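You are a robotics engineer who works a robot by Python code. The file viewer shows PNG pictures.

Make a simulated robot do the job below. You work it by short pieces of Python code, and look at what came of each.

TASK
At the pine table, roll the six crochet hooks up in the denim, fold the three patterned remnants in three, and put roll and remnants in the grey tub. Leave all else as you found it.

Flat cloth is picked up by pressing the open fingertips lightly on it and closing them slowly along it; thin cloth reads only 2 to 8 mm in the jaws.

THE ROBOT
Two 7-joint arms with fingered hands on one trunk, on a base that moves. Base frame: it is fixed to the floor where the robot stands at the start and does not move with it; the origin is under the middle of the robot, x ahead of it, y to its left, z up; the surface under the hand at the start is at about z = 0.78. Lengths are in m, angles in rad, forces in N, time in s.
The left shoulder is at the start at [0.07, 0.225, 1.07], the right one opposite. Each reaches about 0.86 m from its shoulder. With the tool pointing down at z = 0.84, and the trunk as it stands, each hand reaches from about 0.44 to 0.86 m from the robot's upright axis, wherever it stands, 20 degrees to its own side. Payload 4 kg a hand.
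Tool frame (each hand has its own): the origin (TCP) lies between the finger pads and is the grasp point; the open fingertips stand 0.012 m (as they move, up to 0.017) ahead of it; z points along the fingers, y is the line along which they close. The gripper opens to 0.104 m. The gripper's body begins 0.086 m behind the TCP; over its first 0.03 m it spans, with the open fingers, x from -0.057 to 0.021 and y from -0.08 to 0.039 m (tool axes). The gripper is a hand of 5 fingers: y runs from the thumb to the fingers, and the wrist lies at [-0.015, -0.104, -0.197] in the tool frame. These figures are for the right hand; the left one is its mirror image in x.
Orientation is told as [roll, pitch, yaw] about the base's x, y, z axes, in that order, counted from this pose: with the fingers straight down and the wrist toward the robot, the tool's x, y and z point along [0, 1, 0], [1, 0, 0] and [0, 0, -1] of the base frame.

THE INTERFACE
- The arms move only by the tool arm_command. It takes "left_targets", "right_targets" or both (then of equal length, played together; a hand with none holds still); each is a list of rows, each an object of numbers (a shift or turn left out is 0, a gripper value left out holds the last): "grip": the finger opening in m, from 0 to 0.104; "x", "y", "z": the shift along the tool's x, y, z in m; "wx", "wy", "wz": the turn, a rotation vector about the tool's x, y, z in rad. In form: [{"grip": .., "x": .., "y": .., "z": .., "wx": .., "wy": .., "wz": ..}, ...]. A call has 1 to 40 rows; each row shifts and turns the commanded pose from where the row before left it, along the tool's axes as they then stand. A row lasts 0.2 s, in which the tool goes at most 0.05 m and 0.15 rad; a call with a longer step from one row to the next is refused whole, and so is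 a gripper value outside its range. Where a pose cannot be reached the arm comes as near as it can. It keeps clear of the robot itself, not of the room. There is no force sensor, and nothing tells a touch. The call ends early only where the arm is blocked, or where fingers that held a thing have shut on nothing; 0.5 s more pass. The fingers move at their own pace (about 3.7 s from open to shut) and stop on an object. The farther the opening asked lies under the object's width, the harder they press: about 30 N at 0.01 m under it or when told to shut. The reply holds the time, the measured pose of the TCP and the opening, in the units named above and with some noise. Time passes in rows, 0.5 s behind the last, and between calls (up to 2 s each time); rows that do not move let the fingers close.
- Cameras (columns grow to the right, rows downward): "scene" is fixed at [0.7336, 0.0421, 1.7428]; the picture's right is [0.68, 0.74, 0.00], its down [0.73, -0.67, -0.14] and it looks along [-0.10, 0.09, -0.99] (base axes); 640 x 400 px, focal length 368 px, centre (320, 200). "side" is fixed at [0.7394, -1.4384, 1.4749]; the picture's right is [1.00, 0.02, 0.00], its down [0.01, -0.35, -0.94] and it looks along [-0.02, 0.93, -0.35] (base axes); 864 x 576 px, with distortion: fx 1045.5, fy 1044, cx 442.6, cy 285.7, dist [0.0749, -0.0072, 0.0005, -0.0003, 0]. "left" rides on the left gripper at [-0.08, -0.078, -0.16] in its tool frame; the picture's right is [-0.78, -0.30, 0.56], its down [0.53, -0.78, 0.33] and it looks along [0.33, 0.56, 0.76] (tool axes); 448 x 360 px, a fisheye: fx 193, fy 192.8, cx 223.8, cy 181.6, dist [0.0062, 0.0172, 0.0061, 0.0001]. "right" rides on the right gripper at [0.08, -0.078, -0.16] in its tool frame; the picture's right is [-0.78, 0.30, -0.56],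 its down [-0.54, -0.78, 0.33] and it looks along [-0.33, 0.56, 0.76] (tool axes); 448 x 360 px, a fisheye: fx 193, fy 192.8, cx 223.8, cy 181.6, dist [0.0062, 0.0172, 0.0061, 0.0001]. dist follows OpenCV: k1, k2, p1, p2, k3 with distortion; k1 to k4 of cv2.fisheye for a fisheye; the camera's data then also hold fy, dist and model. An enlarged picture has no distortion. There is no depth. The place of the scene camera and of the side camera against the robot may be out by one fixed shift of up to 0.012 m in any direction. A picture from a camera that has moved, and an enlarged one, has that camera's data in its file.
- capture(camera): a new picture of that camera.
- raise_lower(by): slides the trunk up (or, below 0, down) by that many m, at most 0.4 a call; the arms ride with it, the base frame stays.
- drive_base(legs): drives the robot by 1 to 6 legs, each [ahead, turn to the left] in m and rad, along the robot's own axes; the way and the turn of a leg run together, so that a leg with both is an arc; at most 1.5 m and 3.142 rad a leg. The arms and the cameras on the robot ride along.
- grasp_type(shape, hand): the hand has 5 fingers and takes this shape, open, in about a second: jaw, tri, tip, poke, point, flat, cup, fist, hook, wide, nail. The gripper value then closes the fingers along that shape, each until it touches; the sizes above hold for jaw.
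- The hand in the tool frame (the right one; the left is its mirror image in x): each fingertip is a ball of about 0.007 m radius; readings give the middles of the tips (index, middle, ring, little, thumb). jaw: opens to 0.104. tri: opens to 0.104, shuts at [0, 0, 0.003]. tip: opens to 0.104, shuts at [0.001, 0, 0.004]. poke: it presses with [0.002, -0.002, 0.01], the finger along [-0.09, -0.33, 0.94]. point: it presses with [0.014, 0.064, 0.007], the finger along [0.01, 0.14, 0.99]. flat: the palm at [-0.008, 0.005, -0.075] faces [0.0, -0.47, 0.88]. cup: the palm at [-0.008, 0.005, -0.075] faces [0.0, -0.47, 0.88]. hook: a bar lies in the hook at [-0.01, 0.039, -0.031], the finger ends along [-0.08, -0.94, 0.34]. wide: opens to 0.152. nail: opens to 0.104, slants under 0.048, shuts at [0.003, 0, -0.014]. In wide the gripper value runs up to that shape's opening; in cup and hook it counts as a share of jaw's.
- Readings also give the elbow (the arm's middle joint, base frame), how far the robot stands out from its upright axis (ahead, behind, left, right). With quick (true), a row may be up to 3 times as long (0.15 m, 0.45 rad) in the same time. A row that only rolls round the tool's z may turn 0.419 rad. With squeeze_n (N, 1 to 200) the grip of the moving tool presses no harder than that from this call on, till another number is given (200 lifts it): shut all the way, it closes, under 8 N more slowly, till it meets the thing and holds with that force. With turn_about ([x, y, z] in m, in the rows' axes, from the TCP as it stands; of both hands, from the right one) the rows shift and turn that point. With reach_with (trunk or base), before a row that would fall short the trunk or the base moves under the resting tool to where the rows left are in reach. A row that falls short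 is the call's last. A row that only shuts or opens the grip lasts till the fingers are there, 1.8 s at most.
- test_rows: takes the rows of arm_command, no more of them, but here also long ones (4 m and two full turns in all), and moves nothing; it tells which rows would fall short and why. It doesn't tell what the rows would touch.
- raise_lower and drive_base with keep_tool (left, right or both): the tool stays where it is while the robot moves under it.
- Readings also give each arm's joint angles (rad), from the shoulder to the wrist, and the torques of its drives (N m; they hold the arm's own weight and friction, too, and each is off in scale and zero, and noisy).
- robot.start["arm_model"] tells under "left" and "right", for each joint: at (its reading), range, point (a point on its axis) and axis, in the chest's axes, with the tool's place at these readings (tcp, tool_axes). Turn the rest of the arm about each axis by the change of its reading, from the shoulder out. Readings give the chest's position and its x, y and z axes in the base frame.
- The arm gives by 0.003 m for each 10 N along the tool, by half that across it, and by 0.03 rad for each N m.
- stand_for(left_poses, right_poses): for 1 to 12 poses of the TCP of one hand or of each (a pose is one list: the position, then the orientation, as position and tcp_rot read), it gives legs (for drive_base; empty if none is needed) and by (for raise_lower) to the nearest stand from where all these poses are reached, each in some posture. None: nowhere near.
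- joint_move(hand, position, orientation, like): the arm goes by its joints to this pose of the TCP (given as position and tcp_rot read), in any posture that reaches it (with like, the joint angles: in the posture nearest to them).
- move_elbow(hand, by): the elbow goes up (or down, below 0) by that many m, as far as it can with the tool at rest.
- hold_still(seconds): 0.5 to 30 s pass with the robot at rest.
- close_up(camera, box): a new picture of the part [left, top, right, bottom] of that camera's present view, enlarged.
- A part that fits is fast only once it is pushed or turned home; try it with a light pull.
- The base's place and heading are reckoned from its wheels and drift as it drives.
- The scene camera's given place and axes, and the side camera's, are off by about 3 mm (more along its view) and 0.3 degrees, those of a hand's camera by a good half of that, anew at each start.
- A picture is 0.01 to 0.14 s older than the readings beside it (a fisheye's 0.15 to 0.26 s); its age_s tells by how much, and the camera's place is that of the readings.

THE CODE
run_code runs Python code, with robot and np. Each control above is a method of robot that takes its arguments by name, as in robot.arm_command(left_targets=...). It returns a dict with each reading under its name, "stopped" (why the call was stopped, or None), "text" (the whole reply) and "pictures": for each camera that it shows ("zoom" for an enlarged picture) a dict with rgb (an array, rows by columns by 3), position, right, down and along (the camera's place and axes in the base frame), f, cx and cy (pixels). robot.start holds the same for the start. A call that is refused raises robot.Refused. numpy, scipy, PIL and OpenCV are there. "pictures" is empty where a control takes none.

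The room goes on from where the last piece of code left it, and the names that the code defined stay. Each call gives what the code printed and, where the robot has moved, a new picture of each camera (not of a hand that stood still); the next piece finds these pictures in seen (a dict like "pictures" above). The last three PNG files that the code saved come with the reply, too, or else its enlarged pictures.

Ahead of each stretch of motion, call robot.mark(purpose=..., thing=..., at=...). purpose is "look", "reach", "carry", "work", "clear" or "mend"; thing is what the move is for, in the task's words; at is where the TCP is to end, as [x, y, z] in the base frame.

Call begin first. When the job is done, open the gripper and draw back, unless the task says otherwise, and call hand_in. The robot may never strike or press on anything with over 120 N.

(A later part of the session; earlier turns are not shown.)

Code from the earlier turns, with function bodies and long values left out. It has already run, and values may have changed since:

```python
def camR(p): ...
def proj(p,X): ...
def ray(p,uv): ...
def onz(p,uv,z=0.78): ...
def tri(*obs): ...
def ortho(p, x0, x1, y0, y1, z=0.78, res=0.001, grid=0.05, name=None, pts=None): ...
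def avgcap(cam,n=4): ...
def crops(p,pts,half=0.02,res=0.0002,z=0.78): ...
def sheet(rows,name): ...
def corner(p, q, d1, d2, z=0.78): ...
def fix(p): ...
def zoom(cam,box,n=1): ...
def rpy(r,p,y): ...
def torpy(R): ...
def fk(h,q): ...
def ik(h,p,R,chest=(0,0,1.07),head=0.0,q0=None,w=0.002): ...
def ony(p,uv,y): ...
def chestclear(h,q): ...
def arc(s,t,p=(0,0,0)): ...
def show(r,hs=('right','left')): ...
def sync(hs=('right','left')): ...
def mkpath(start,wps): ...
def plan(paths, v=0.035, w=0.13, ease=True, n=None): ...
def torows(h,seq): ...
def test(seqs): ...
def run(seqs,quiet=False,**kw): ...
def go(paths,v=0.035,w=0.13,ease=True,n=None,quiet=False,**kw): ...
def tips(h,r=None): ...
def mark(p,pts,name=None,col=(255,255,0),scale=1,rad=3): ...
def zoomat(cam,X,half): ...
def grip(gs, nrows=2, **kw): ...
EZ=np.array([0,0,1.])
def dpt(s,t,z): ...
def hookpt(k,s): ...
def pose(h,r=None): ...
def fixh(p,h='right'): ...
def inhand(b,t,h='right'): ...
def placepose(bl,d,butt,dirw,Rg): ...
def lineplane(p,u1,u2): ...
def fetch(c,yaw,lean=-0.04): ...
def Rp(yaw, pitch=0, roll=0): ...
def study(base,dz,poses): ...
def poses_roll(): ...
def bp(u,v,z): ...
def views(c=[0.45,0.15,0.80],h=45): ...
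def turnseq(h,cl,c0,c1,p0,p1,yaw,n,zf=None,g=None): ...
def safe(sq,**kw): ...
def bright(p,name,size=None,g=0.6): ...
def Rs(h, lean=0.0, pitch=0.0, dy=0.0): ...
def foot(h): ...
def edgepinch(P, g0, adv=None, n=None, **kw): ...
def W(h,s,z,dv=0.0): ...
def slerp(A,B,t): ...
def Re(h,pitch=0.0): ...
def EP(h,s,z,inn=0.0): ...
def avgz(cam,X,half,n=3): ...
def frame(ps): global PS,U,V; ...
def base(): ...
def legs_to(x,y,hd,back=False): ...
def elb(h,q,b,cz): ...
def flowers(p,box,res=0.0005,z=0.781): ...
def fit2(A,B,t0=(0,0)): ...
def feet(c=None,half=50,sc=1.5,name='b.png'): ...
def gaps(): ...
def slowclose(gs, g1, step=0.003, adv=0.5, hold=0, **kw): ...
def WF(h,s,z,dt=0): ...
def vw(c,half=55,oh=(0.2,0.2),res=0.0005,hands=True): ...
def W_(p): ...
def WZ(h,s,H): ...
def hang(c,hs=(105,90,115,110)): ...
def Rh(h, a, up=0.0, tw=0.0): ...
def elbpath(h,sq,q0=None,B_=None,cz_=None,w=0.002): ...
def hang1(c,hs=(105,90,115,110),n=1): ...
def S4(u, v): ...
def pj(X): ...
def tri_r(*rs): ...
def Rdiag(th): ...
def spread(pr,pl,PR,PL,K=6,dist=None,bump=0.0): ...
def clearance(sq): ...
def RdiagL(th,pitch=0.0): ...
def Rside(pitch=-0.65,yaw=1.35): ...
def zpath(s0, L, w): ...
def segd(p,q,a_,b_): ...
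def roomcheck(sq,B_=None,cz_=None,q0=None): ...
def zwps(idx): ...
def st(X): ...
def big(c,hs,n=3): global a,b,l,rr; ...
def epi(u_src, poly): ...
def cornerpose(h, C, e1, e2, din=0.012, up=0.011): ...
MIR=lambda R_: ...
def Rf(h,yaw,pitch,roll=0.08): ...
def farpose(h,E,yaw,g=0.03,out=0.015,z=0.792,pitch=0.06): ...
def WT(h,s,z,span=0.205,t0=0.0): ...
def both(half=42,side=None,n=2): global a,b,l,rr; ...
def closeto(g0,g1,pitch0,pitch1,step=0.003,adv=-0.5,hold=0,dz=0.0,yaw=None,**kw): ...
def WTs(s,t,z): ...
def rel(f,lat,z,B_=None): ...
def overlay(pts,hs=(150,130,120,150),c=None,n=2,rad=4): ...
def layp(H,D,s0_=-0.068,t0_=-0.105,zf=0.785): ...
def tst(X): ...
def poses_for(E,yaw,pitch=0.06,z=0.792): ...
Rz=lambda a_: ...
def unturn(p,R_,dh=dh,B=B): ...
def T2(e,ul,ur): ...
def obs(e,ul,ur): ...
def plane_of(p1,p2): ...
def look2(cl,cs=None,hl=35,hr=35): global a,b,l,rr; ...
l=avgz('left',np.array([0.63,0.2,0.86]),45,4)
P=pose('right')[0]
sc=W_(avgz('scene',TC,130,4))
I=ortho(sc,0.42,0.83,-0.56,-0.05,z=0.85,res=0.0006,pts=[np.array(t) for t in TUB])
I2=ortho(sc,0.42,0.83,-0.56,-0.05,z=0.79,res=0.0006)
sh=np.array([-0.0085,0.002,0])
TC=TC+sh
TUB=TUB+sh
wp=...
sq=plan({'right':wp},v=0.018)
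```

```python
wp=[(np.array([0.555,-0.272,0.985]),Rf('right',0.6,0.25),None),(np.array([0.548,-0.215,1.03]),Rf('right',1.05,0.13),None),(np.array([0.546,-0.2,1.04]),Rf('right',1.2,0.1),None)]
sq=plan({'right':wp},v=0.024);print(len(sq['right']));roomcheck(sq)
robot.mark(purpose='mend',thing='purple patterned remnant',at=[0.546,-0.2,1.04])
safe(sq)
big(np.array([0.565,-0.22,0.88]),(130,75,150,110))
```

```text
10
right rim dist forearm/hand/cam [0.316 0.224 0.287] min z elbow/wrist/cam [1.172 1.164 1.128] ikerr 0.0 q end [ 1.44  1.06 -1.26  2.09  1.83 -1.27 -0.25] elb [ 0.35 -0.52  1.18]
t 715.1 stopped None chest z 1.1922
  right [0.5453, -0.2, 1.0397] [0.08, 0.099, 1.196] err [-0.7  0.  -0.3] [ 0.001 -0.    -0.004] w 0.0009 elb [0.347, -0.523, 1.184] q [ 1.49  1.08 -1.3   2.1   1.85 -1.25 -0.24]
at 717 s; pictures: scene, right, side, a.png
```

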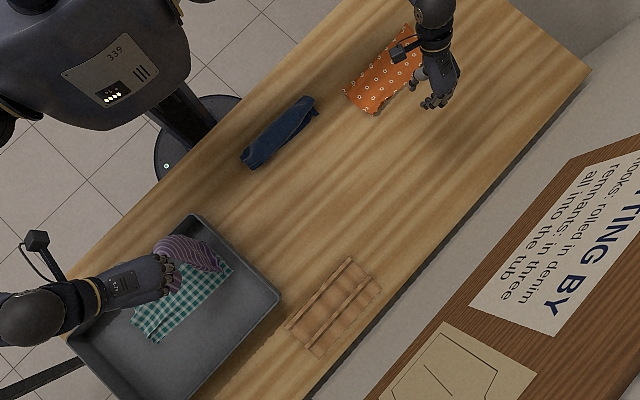

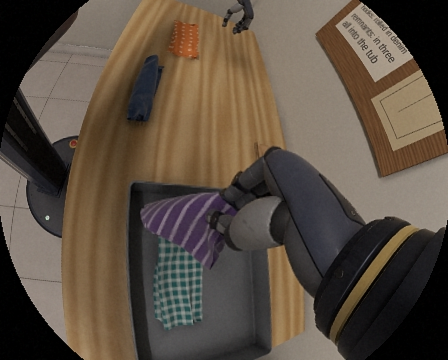

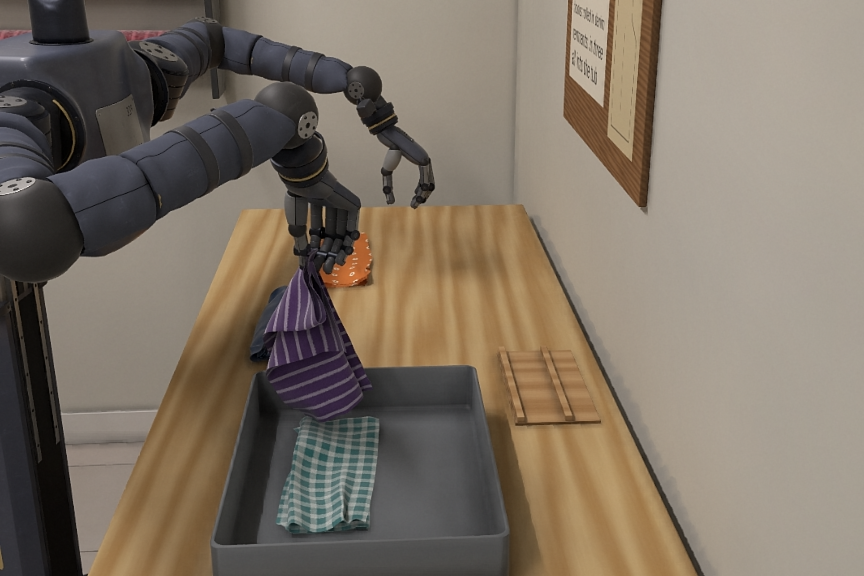

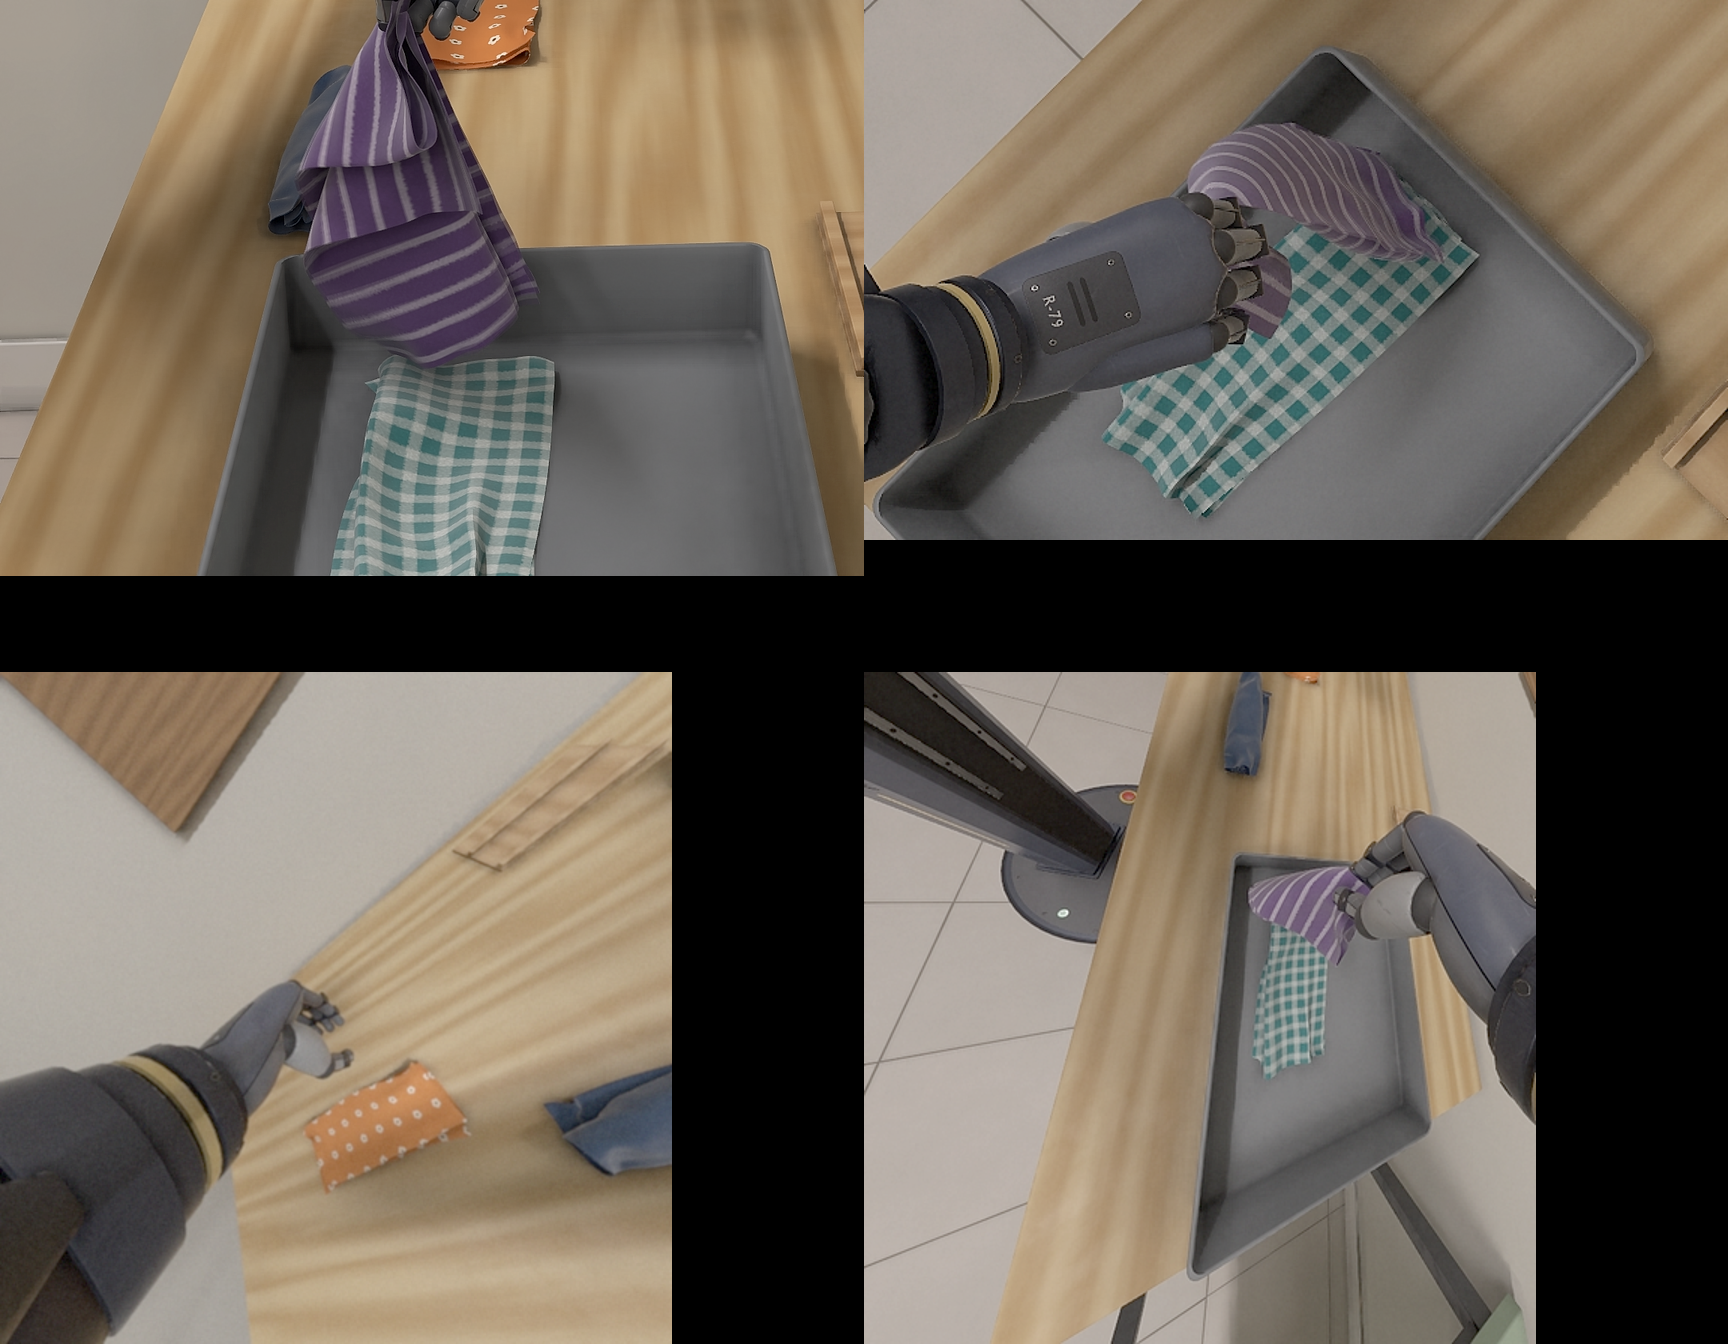

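```python
wp=[(np.array([0.542,-0.192,1.062]),Rf('right',1.22,0.1),None),(np.array([0.539,-0.19,1.064]),Rf('right',1.22,0.1),None),(np.array([0.540,-0.196,1.048]),Rf('right',1.22,0.1),None),(np.array([0.550,-0.232,1.018]),Rf('right',1.22,0.15),None),(np.array([0.564,-0.275,0.982]),Rf('right',1.17,0.22),None),(np.array([0.574,-0.315,0.948]),Rf('right',1.0,0.3),None)]
sq=plan({'right':wp},v=[0.012,0.003,0.012,0.018,0.018,0.018]);print(len(sq['right']));roomcheck(sq)
robot.mark(purpose='carry',thing='purple patterned remnant',at=[0.607,-0.39,0.82])
safe(sq)
big(np.array([0.565,-0.27,0.86]),(130,75,150,110))
```

```text
15
right rim dist forearm/hand/cam [0.316 0.238 0.282] min z elbow/wrist/cam [1.167 1.165 1.13 ] ikerr 0.0 q end [ 1.38  1.17 -1.42  1.89  1.68 -1.27 -0.36] elb [ 0.31 -0.53  1.17]
t 720.2 stopped None chest z 1.1988
  right [0.5733, -0.3157, 0.9475] [0.079, 0.298, 1.0] err [-0.7 -0.7 -0.5] [ 0.001 -0.002  0.   ] w 0.0009 elb [0.315, -0.536, 1.173] q [ 1.37  1.18 -1.43  1.9   1.67 -1.25 -0.36]
at 721 s; pictures: scene, right, side, a.png
```

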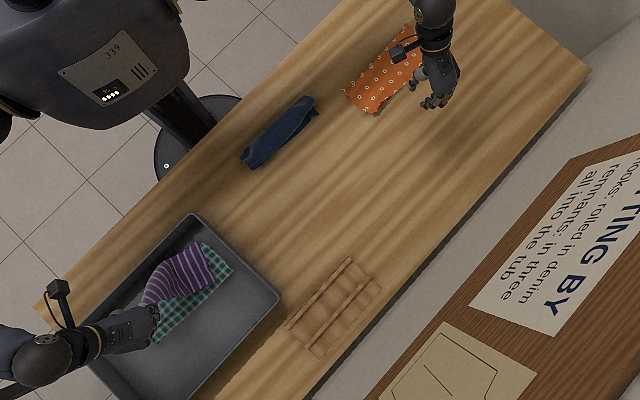

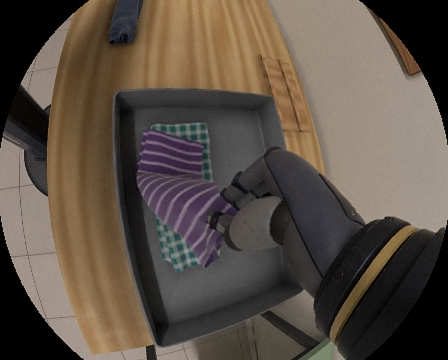

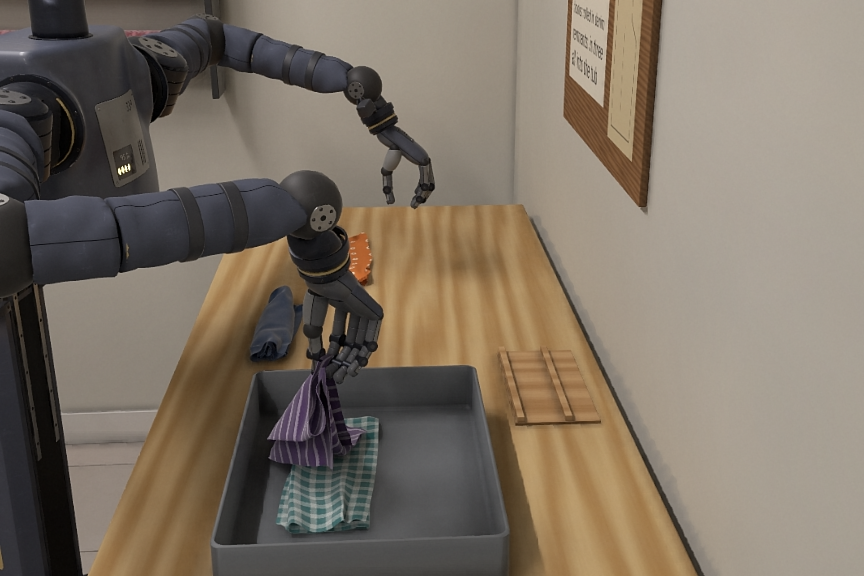

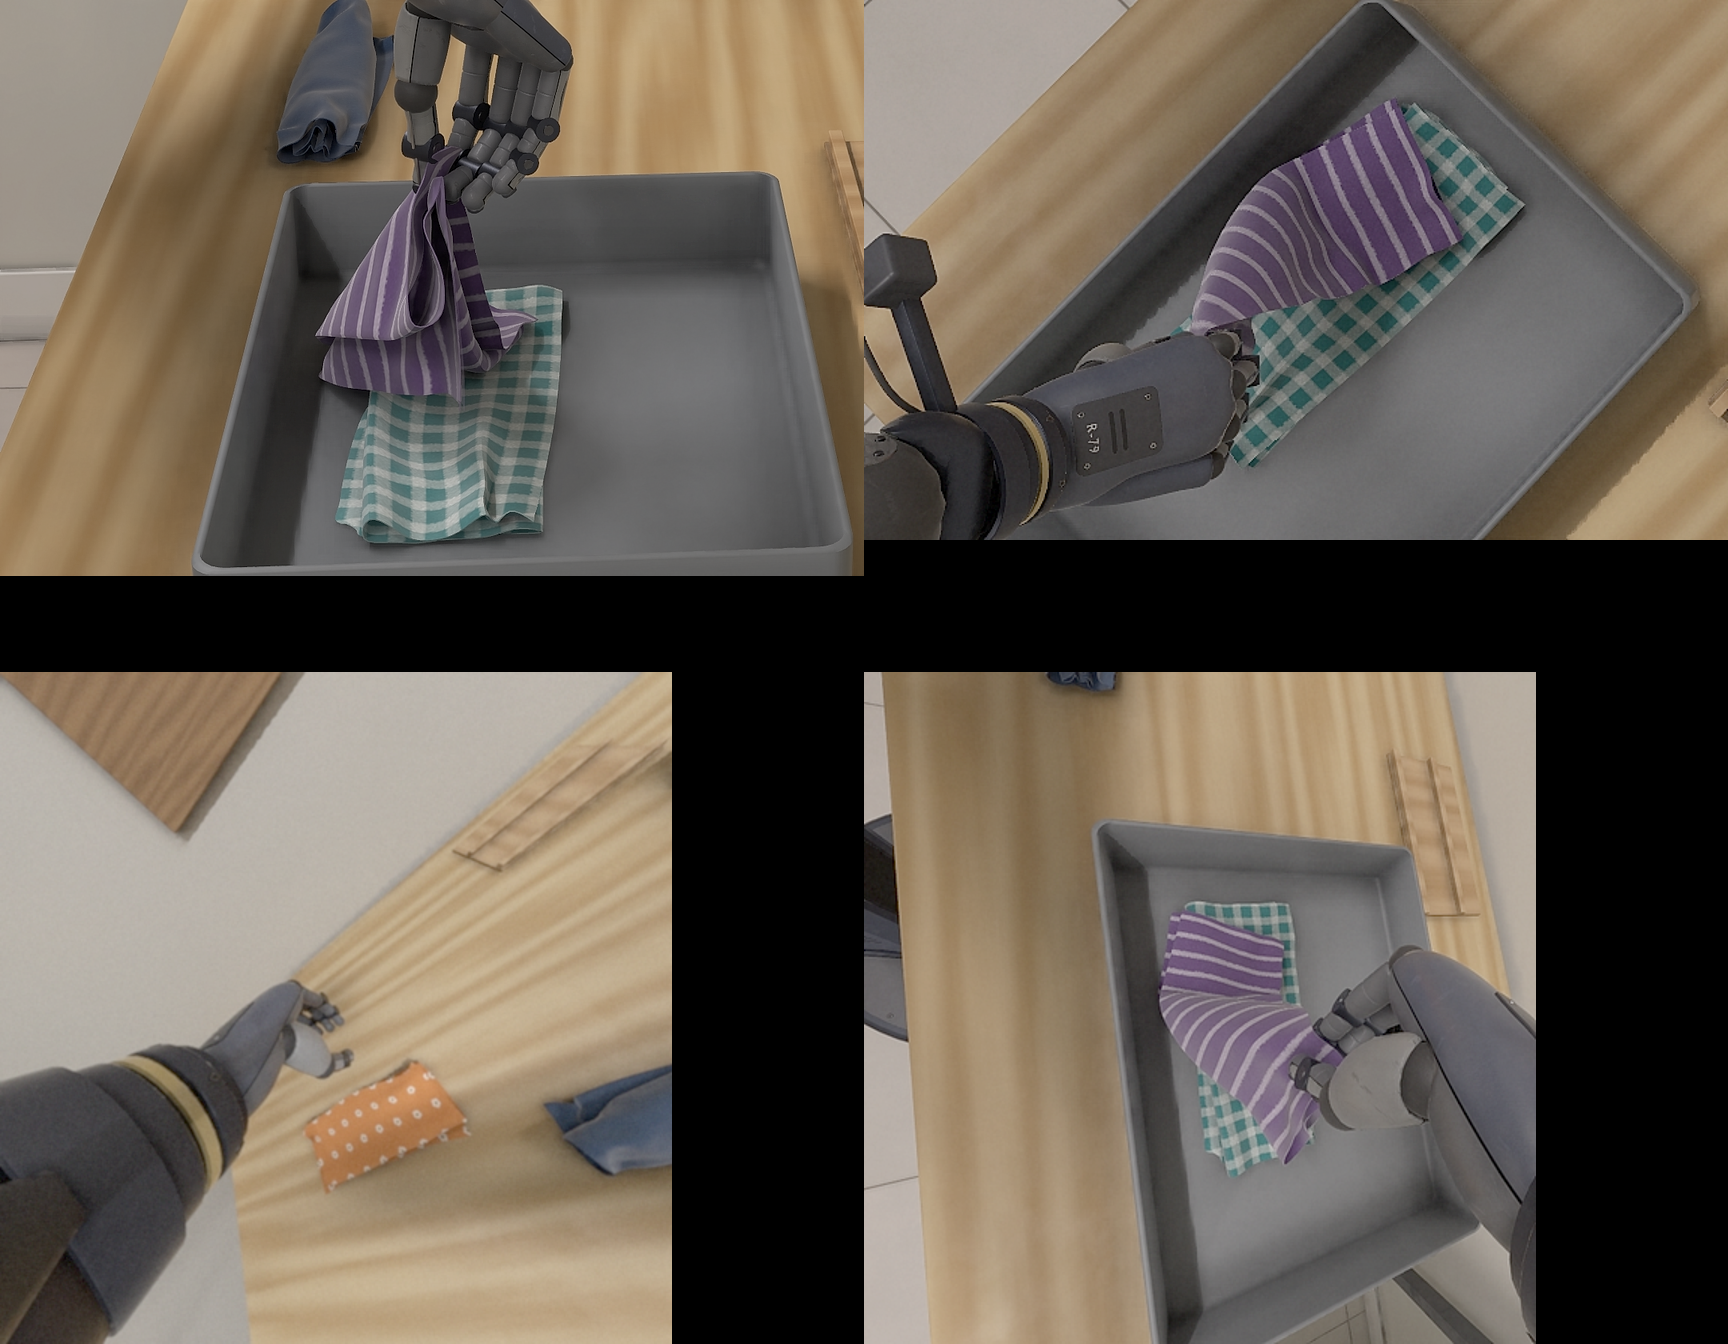

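```python
wp=[(np.array([0.586,-0.365,0.928]),Rf('right',0.6,0.36),None),(np.array([0.584,-0.397,0.912]),Rf('right',0.15,0.42),None),(np.array([0.568,-0.408,0.903]),Rf('right',-0.2,0.46),None)]
sq=plan({'right':wp},v=0.018);print(len(sq['right']));roomcheck(sq)
safe(sq)
big(np.array([0.565,-0.31,0.84]),(130,75,150,110))
```

```text
11
right rim dist forearm/hand/cam [0.284 0.169 0.264] min z elbow/wrist/cam [1.172 1.124 1.086] ikerr 0.0 q end [ 1.32  1.31 -1.5   1.83  1.4  -1.23  0.69] elb [ 0.27 -0.55  1.17]
t 723.4 stopped None chest z 1.1988
  right [0.5673, -0.4083, 0.9033] [0.078, 0.455, -0.199] err [-0.7 -0.3  0.3] [-0.003 -0.005  0.002] w 0.0009 elb [0.268, -0.55, 1.171] q [ 1.27  1.32 -1.45  1.84  1.39 -1.24  0.7 ]
at 727 s; pictures: scene, right, side, a.png
```

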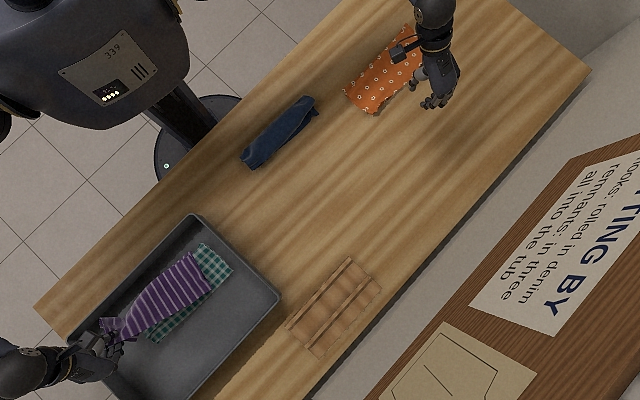

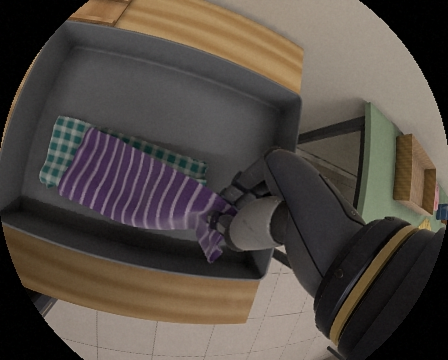

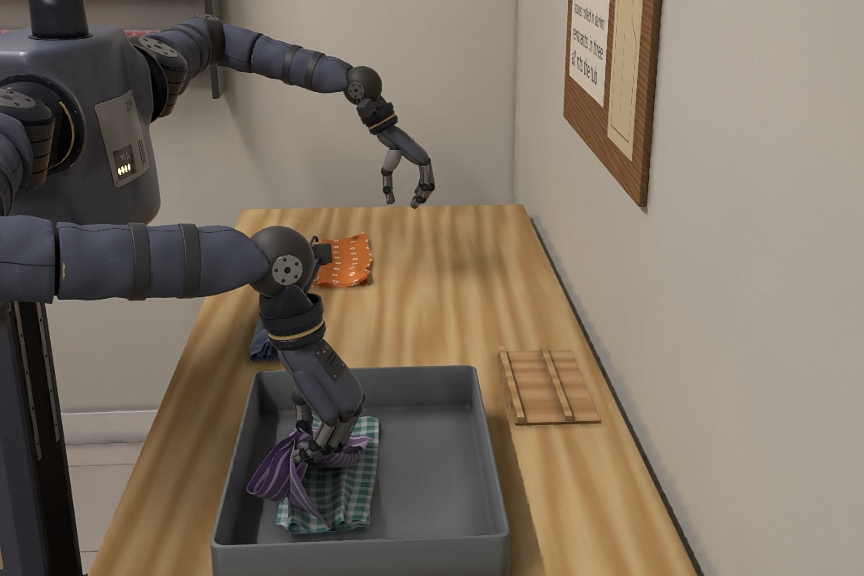

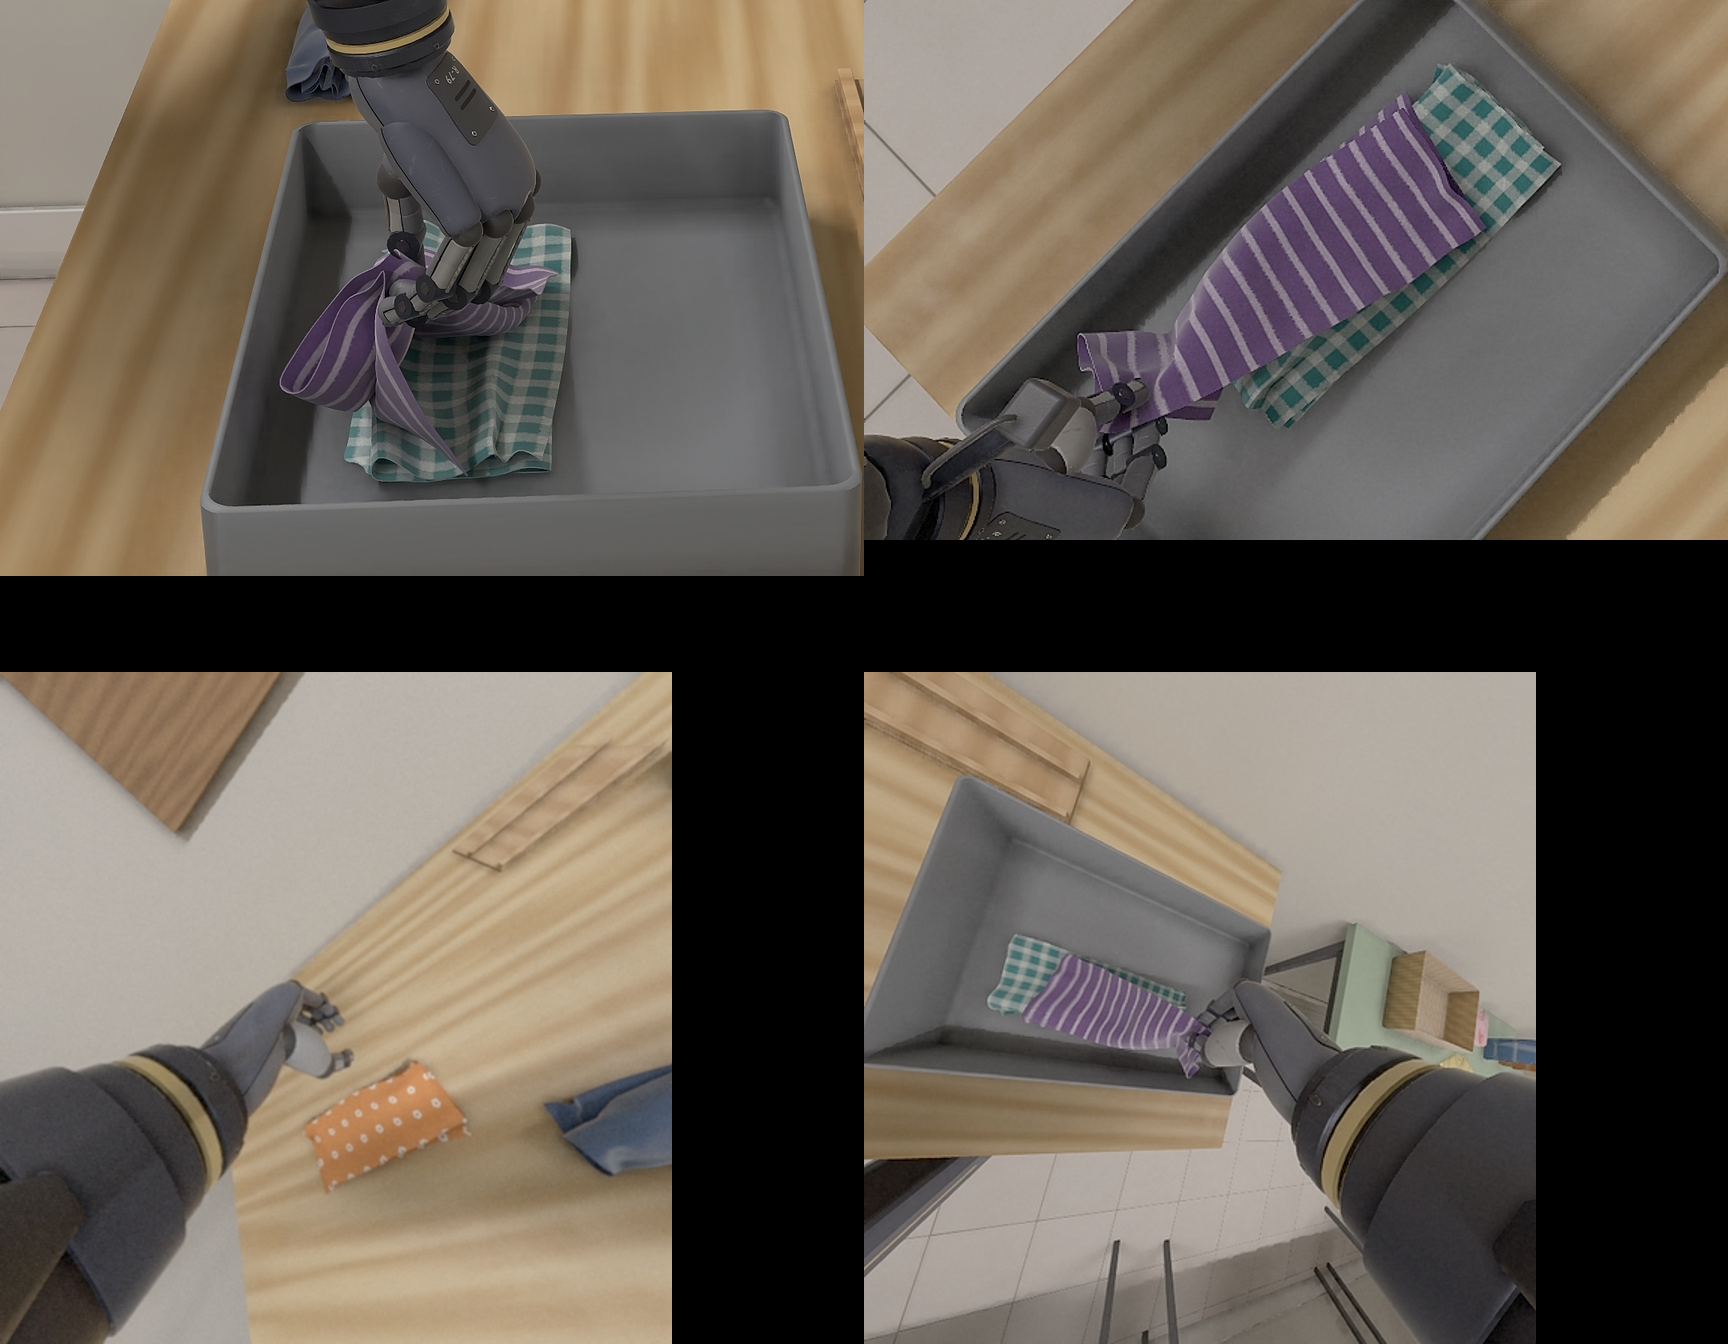

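```python
P=pose('right')[0]
a=W_(avgz('side',P-EZ*0.05,60,3));b=W_(avgz('scene',P-EZ*0.05,36,4));rr=fixh(avgz('right',P-EZ*0.05,35,3))
sheet([[bright(a,None,(864,576),0.7),bright(b,None,(864,540),0.6)],[bright(l,None,(672,672),0.6),bright(rr,None,(672,672),0.6)]],'a.png')
```

```text
at 727 s; pictures: a.png
```

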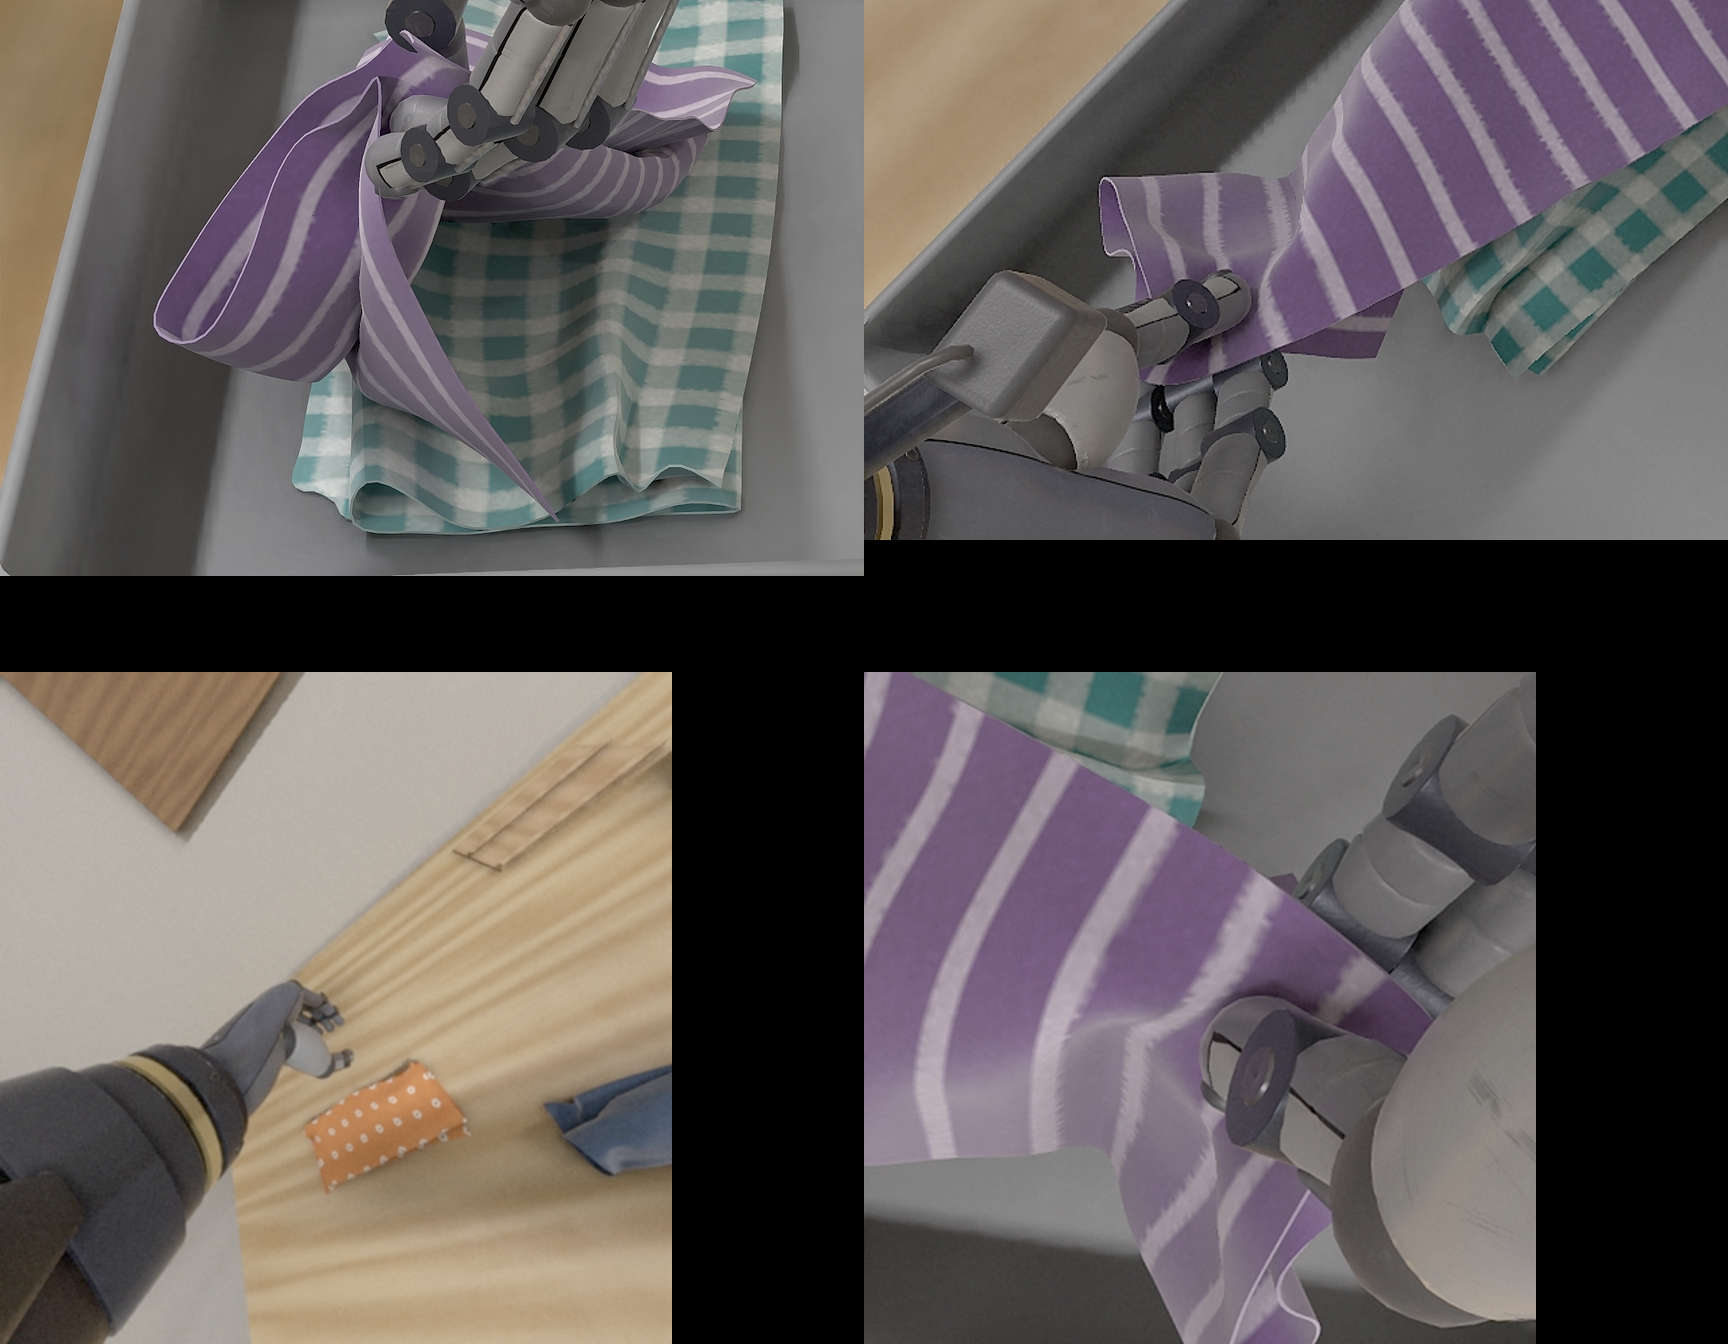

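```python
for nm,o_ in(('bottom corner',[(558,521),(1376,357),(1296,873)]),('loop tip',[(157,330),(1103,180)])):
    X,e_=tri(*[S4(*u) for u in o_]);print(nm,X.round(3),(X-P).round(3),e_,tst(X))
print(P,tst(P))
```

```text
bottom corner [ 0.59  -0.429  0.805] [ 0.023 -0.021 -0.098] [0.0014, 0.0046, 0.0056] [-0.032 -0.121  0.805]
loop tip [ 0.497 -0.43   0.856] [-0.07  -0.022 -0.047] [0.0018, 0.0018] [-0.125 -0.115  0.856]
[ 0.5673 -0.4083  0.9033] [-0.054 -0.098  0.903]
at 727 s; pictures: none, as the robot has not moved
```

```python
wp=[(np.array([0.555,-0.411,0.895]),Rf('right',-0.2,0.95),None)]
sq=plan({'right':wp},v=0.018);print(len(sq['right']));roomcheck(sq)
safe(sq)
def look3(c,hs=(60,36,35)):
    global a,b,rr
    a=W_(avgz('side',c,hs[0],3));b=W_(avgz('scene',c,hs[1],4));rr=fixh(avgz('right',c,hs[2],3))
    sheet([[bright(a,None,(864,576),0.7),bright(b,None,(864,540),0.6)],[bright(l,None,(672,672),0.6),bright(rr,None,(672,672),0.6)]],'a.png')
look3(pose('right')[0]-EZ*0.05,(70,45,60))
```

```text
5
right rim dist forearm/hand/cam [0.248 0.134 0.232] min z elbow/wrist/cam [1.151 1.093 1.055] ikerr 0.0 q end [ 1.29  1.05 -1.49  1.39  1.65 -1.64  0.5 ] elb [ 0.35 -0.52  1.15]
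t 728.4 stopped None chest z 1.1998
  right [0.5539, -0.4111, 0.8951] [0.077, 0.956, -0.204] err [-1.1 -0.1  0.1] [-0.     0.006 -0.002] w 0.0009 elb [0.3461, -0.52, 1.153] q [ 1.3   1.06 -1.5   1.4   1.66 -1.63  0.51]
at 729 s; pictures: scene, right, side, a.png
```

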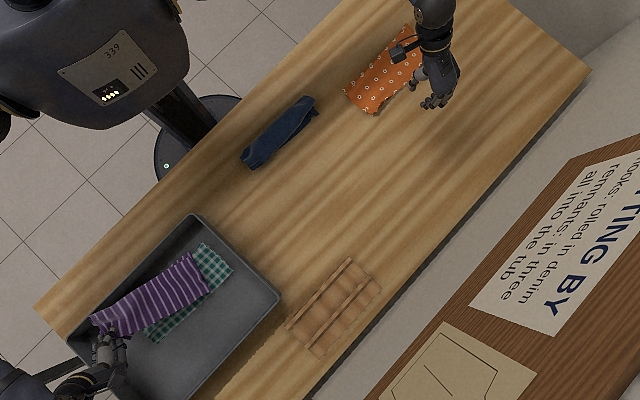

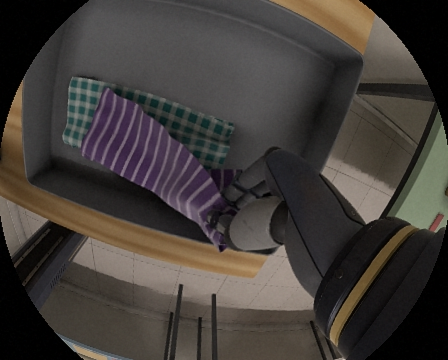

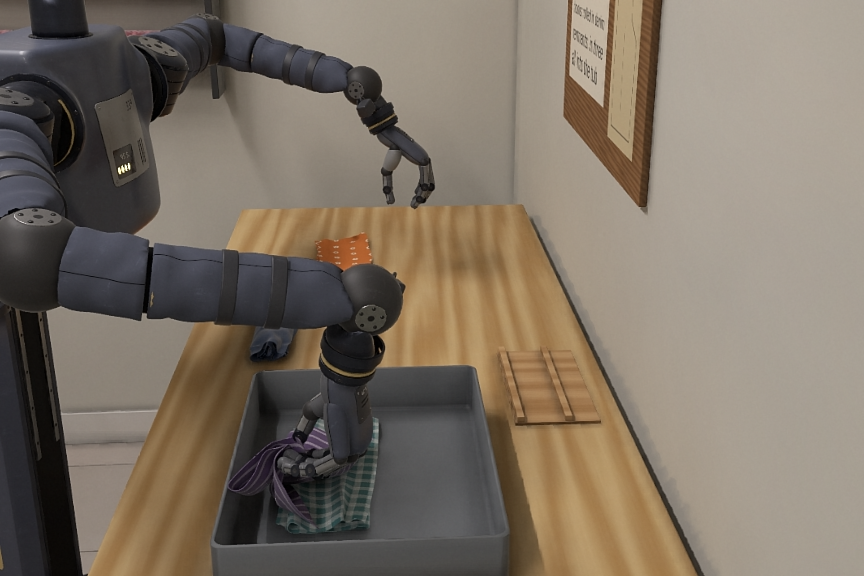

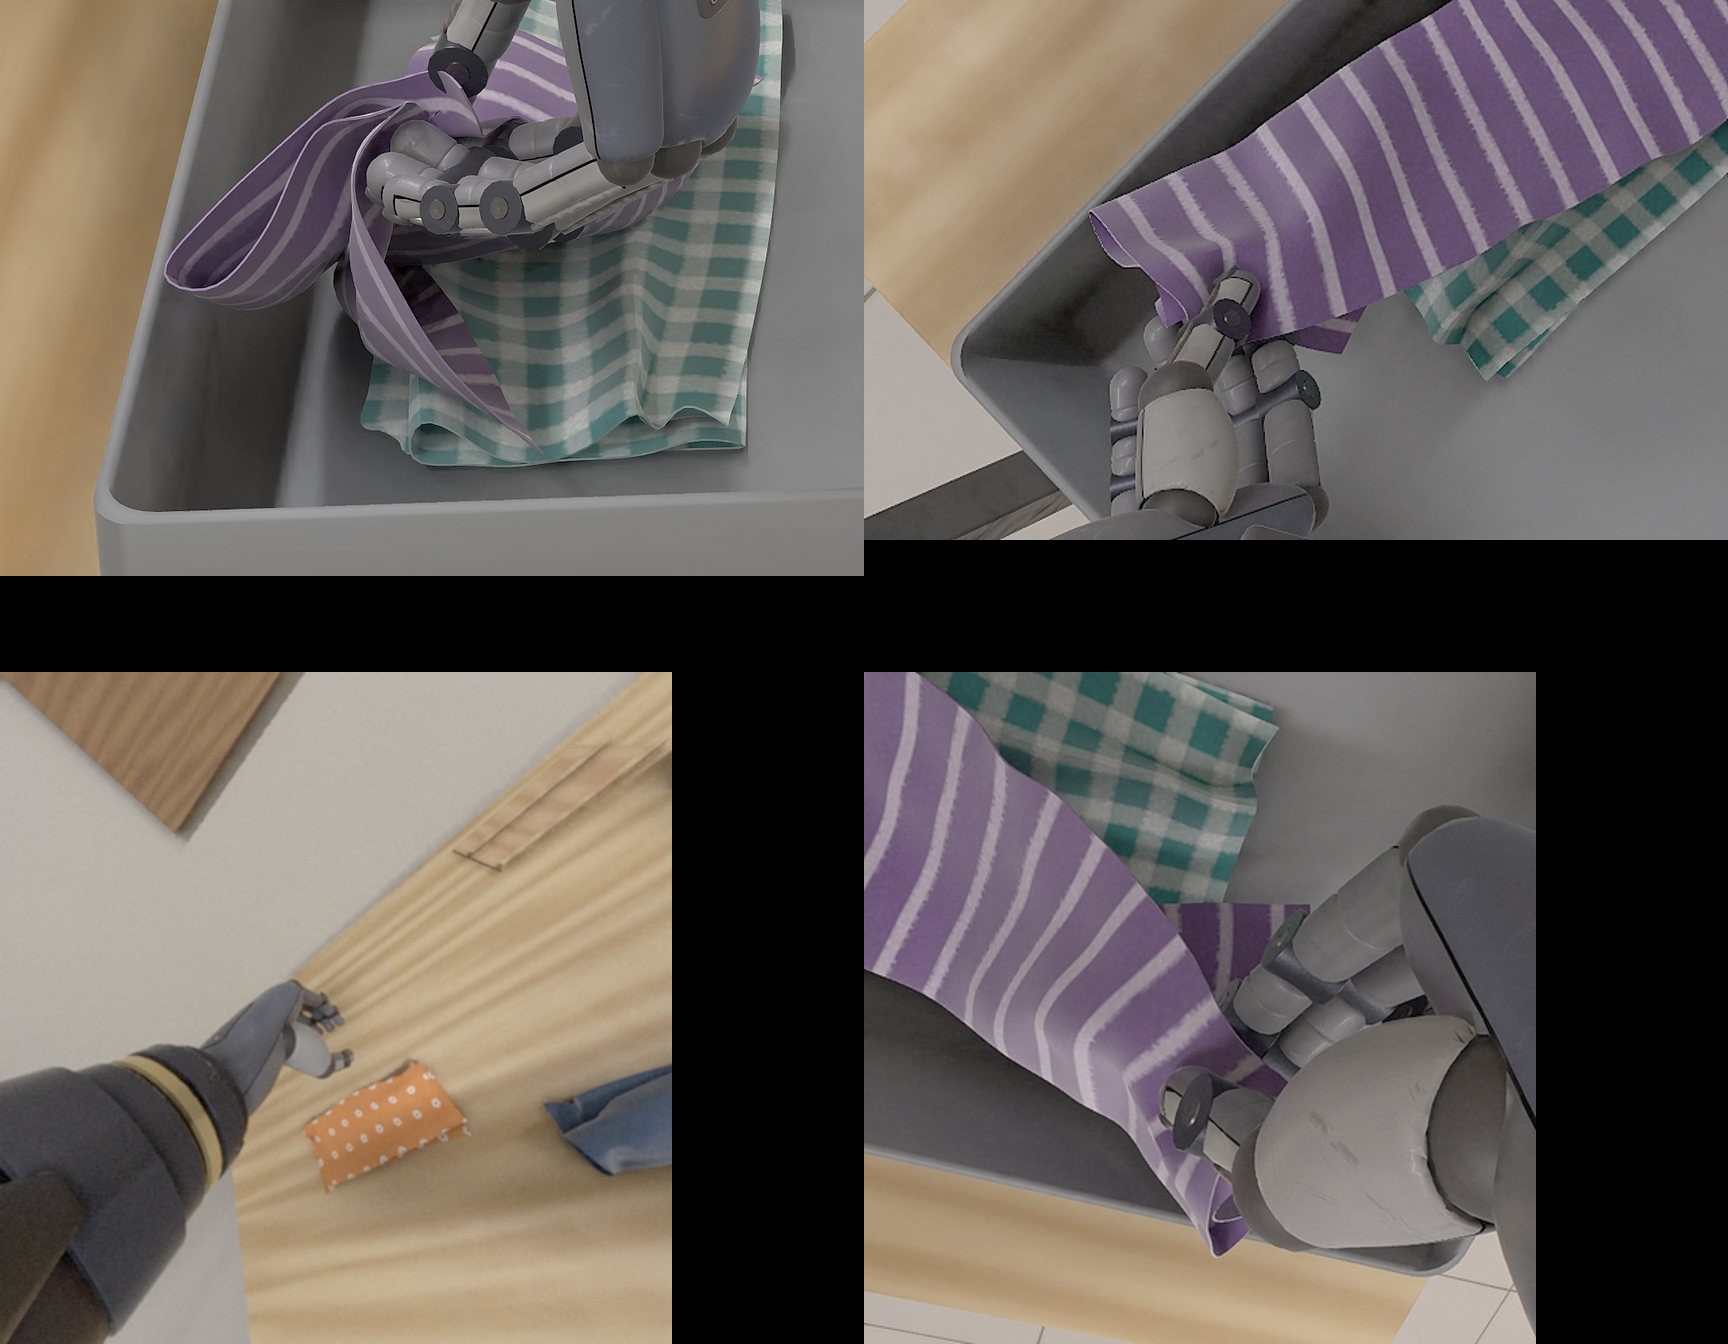

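```python
wp=[(np.array([0.545,-0.392,0.878]),Rf('right',-0.3,0.9),None),(np.array([0.572,-0.393,0.869]),Rf('right',-0.3,0.85),None),(np.array([0.612,-0.398,0.860]),Rf('right',-0.25,0.8),None)]
sq=plan({'right':wp},v=0.011);print(len(sq['right']));roomcheck(sq)
safe(sq)
look3(pose('right')[0]-EZ*0.04-[0.03,0,0],(70,45,60))
```

```text
10
right rim dist forearm/hand/cam [0.229 0.118 0.196] min z elbow/wrist/cam [1.14  1.071 1.032] ikerr 0.0 q end [ 1.27  0.95 -1.5   1.28  1.58 -1.46  0.53] elb [ 0.37 -0.5   1.14]
t 730.8 stopped None chest z 1.199
  right [0.6116, -0.3982, 0.8598] [0.075, 0.803, -0.257] err [-0.4 -0.2 -0.2] [-0.003  0.004 -0.003] w 0.0009 elb [0.373, -0.503, 1.142] q [ 1.28  0.96 -1.52  1.3   1.59 -1.45  0.55]
at 731 s; pictures: scene, right, side, a.png
```

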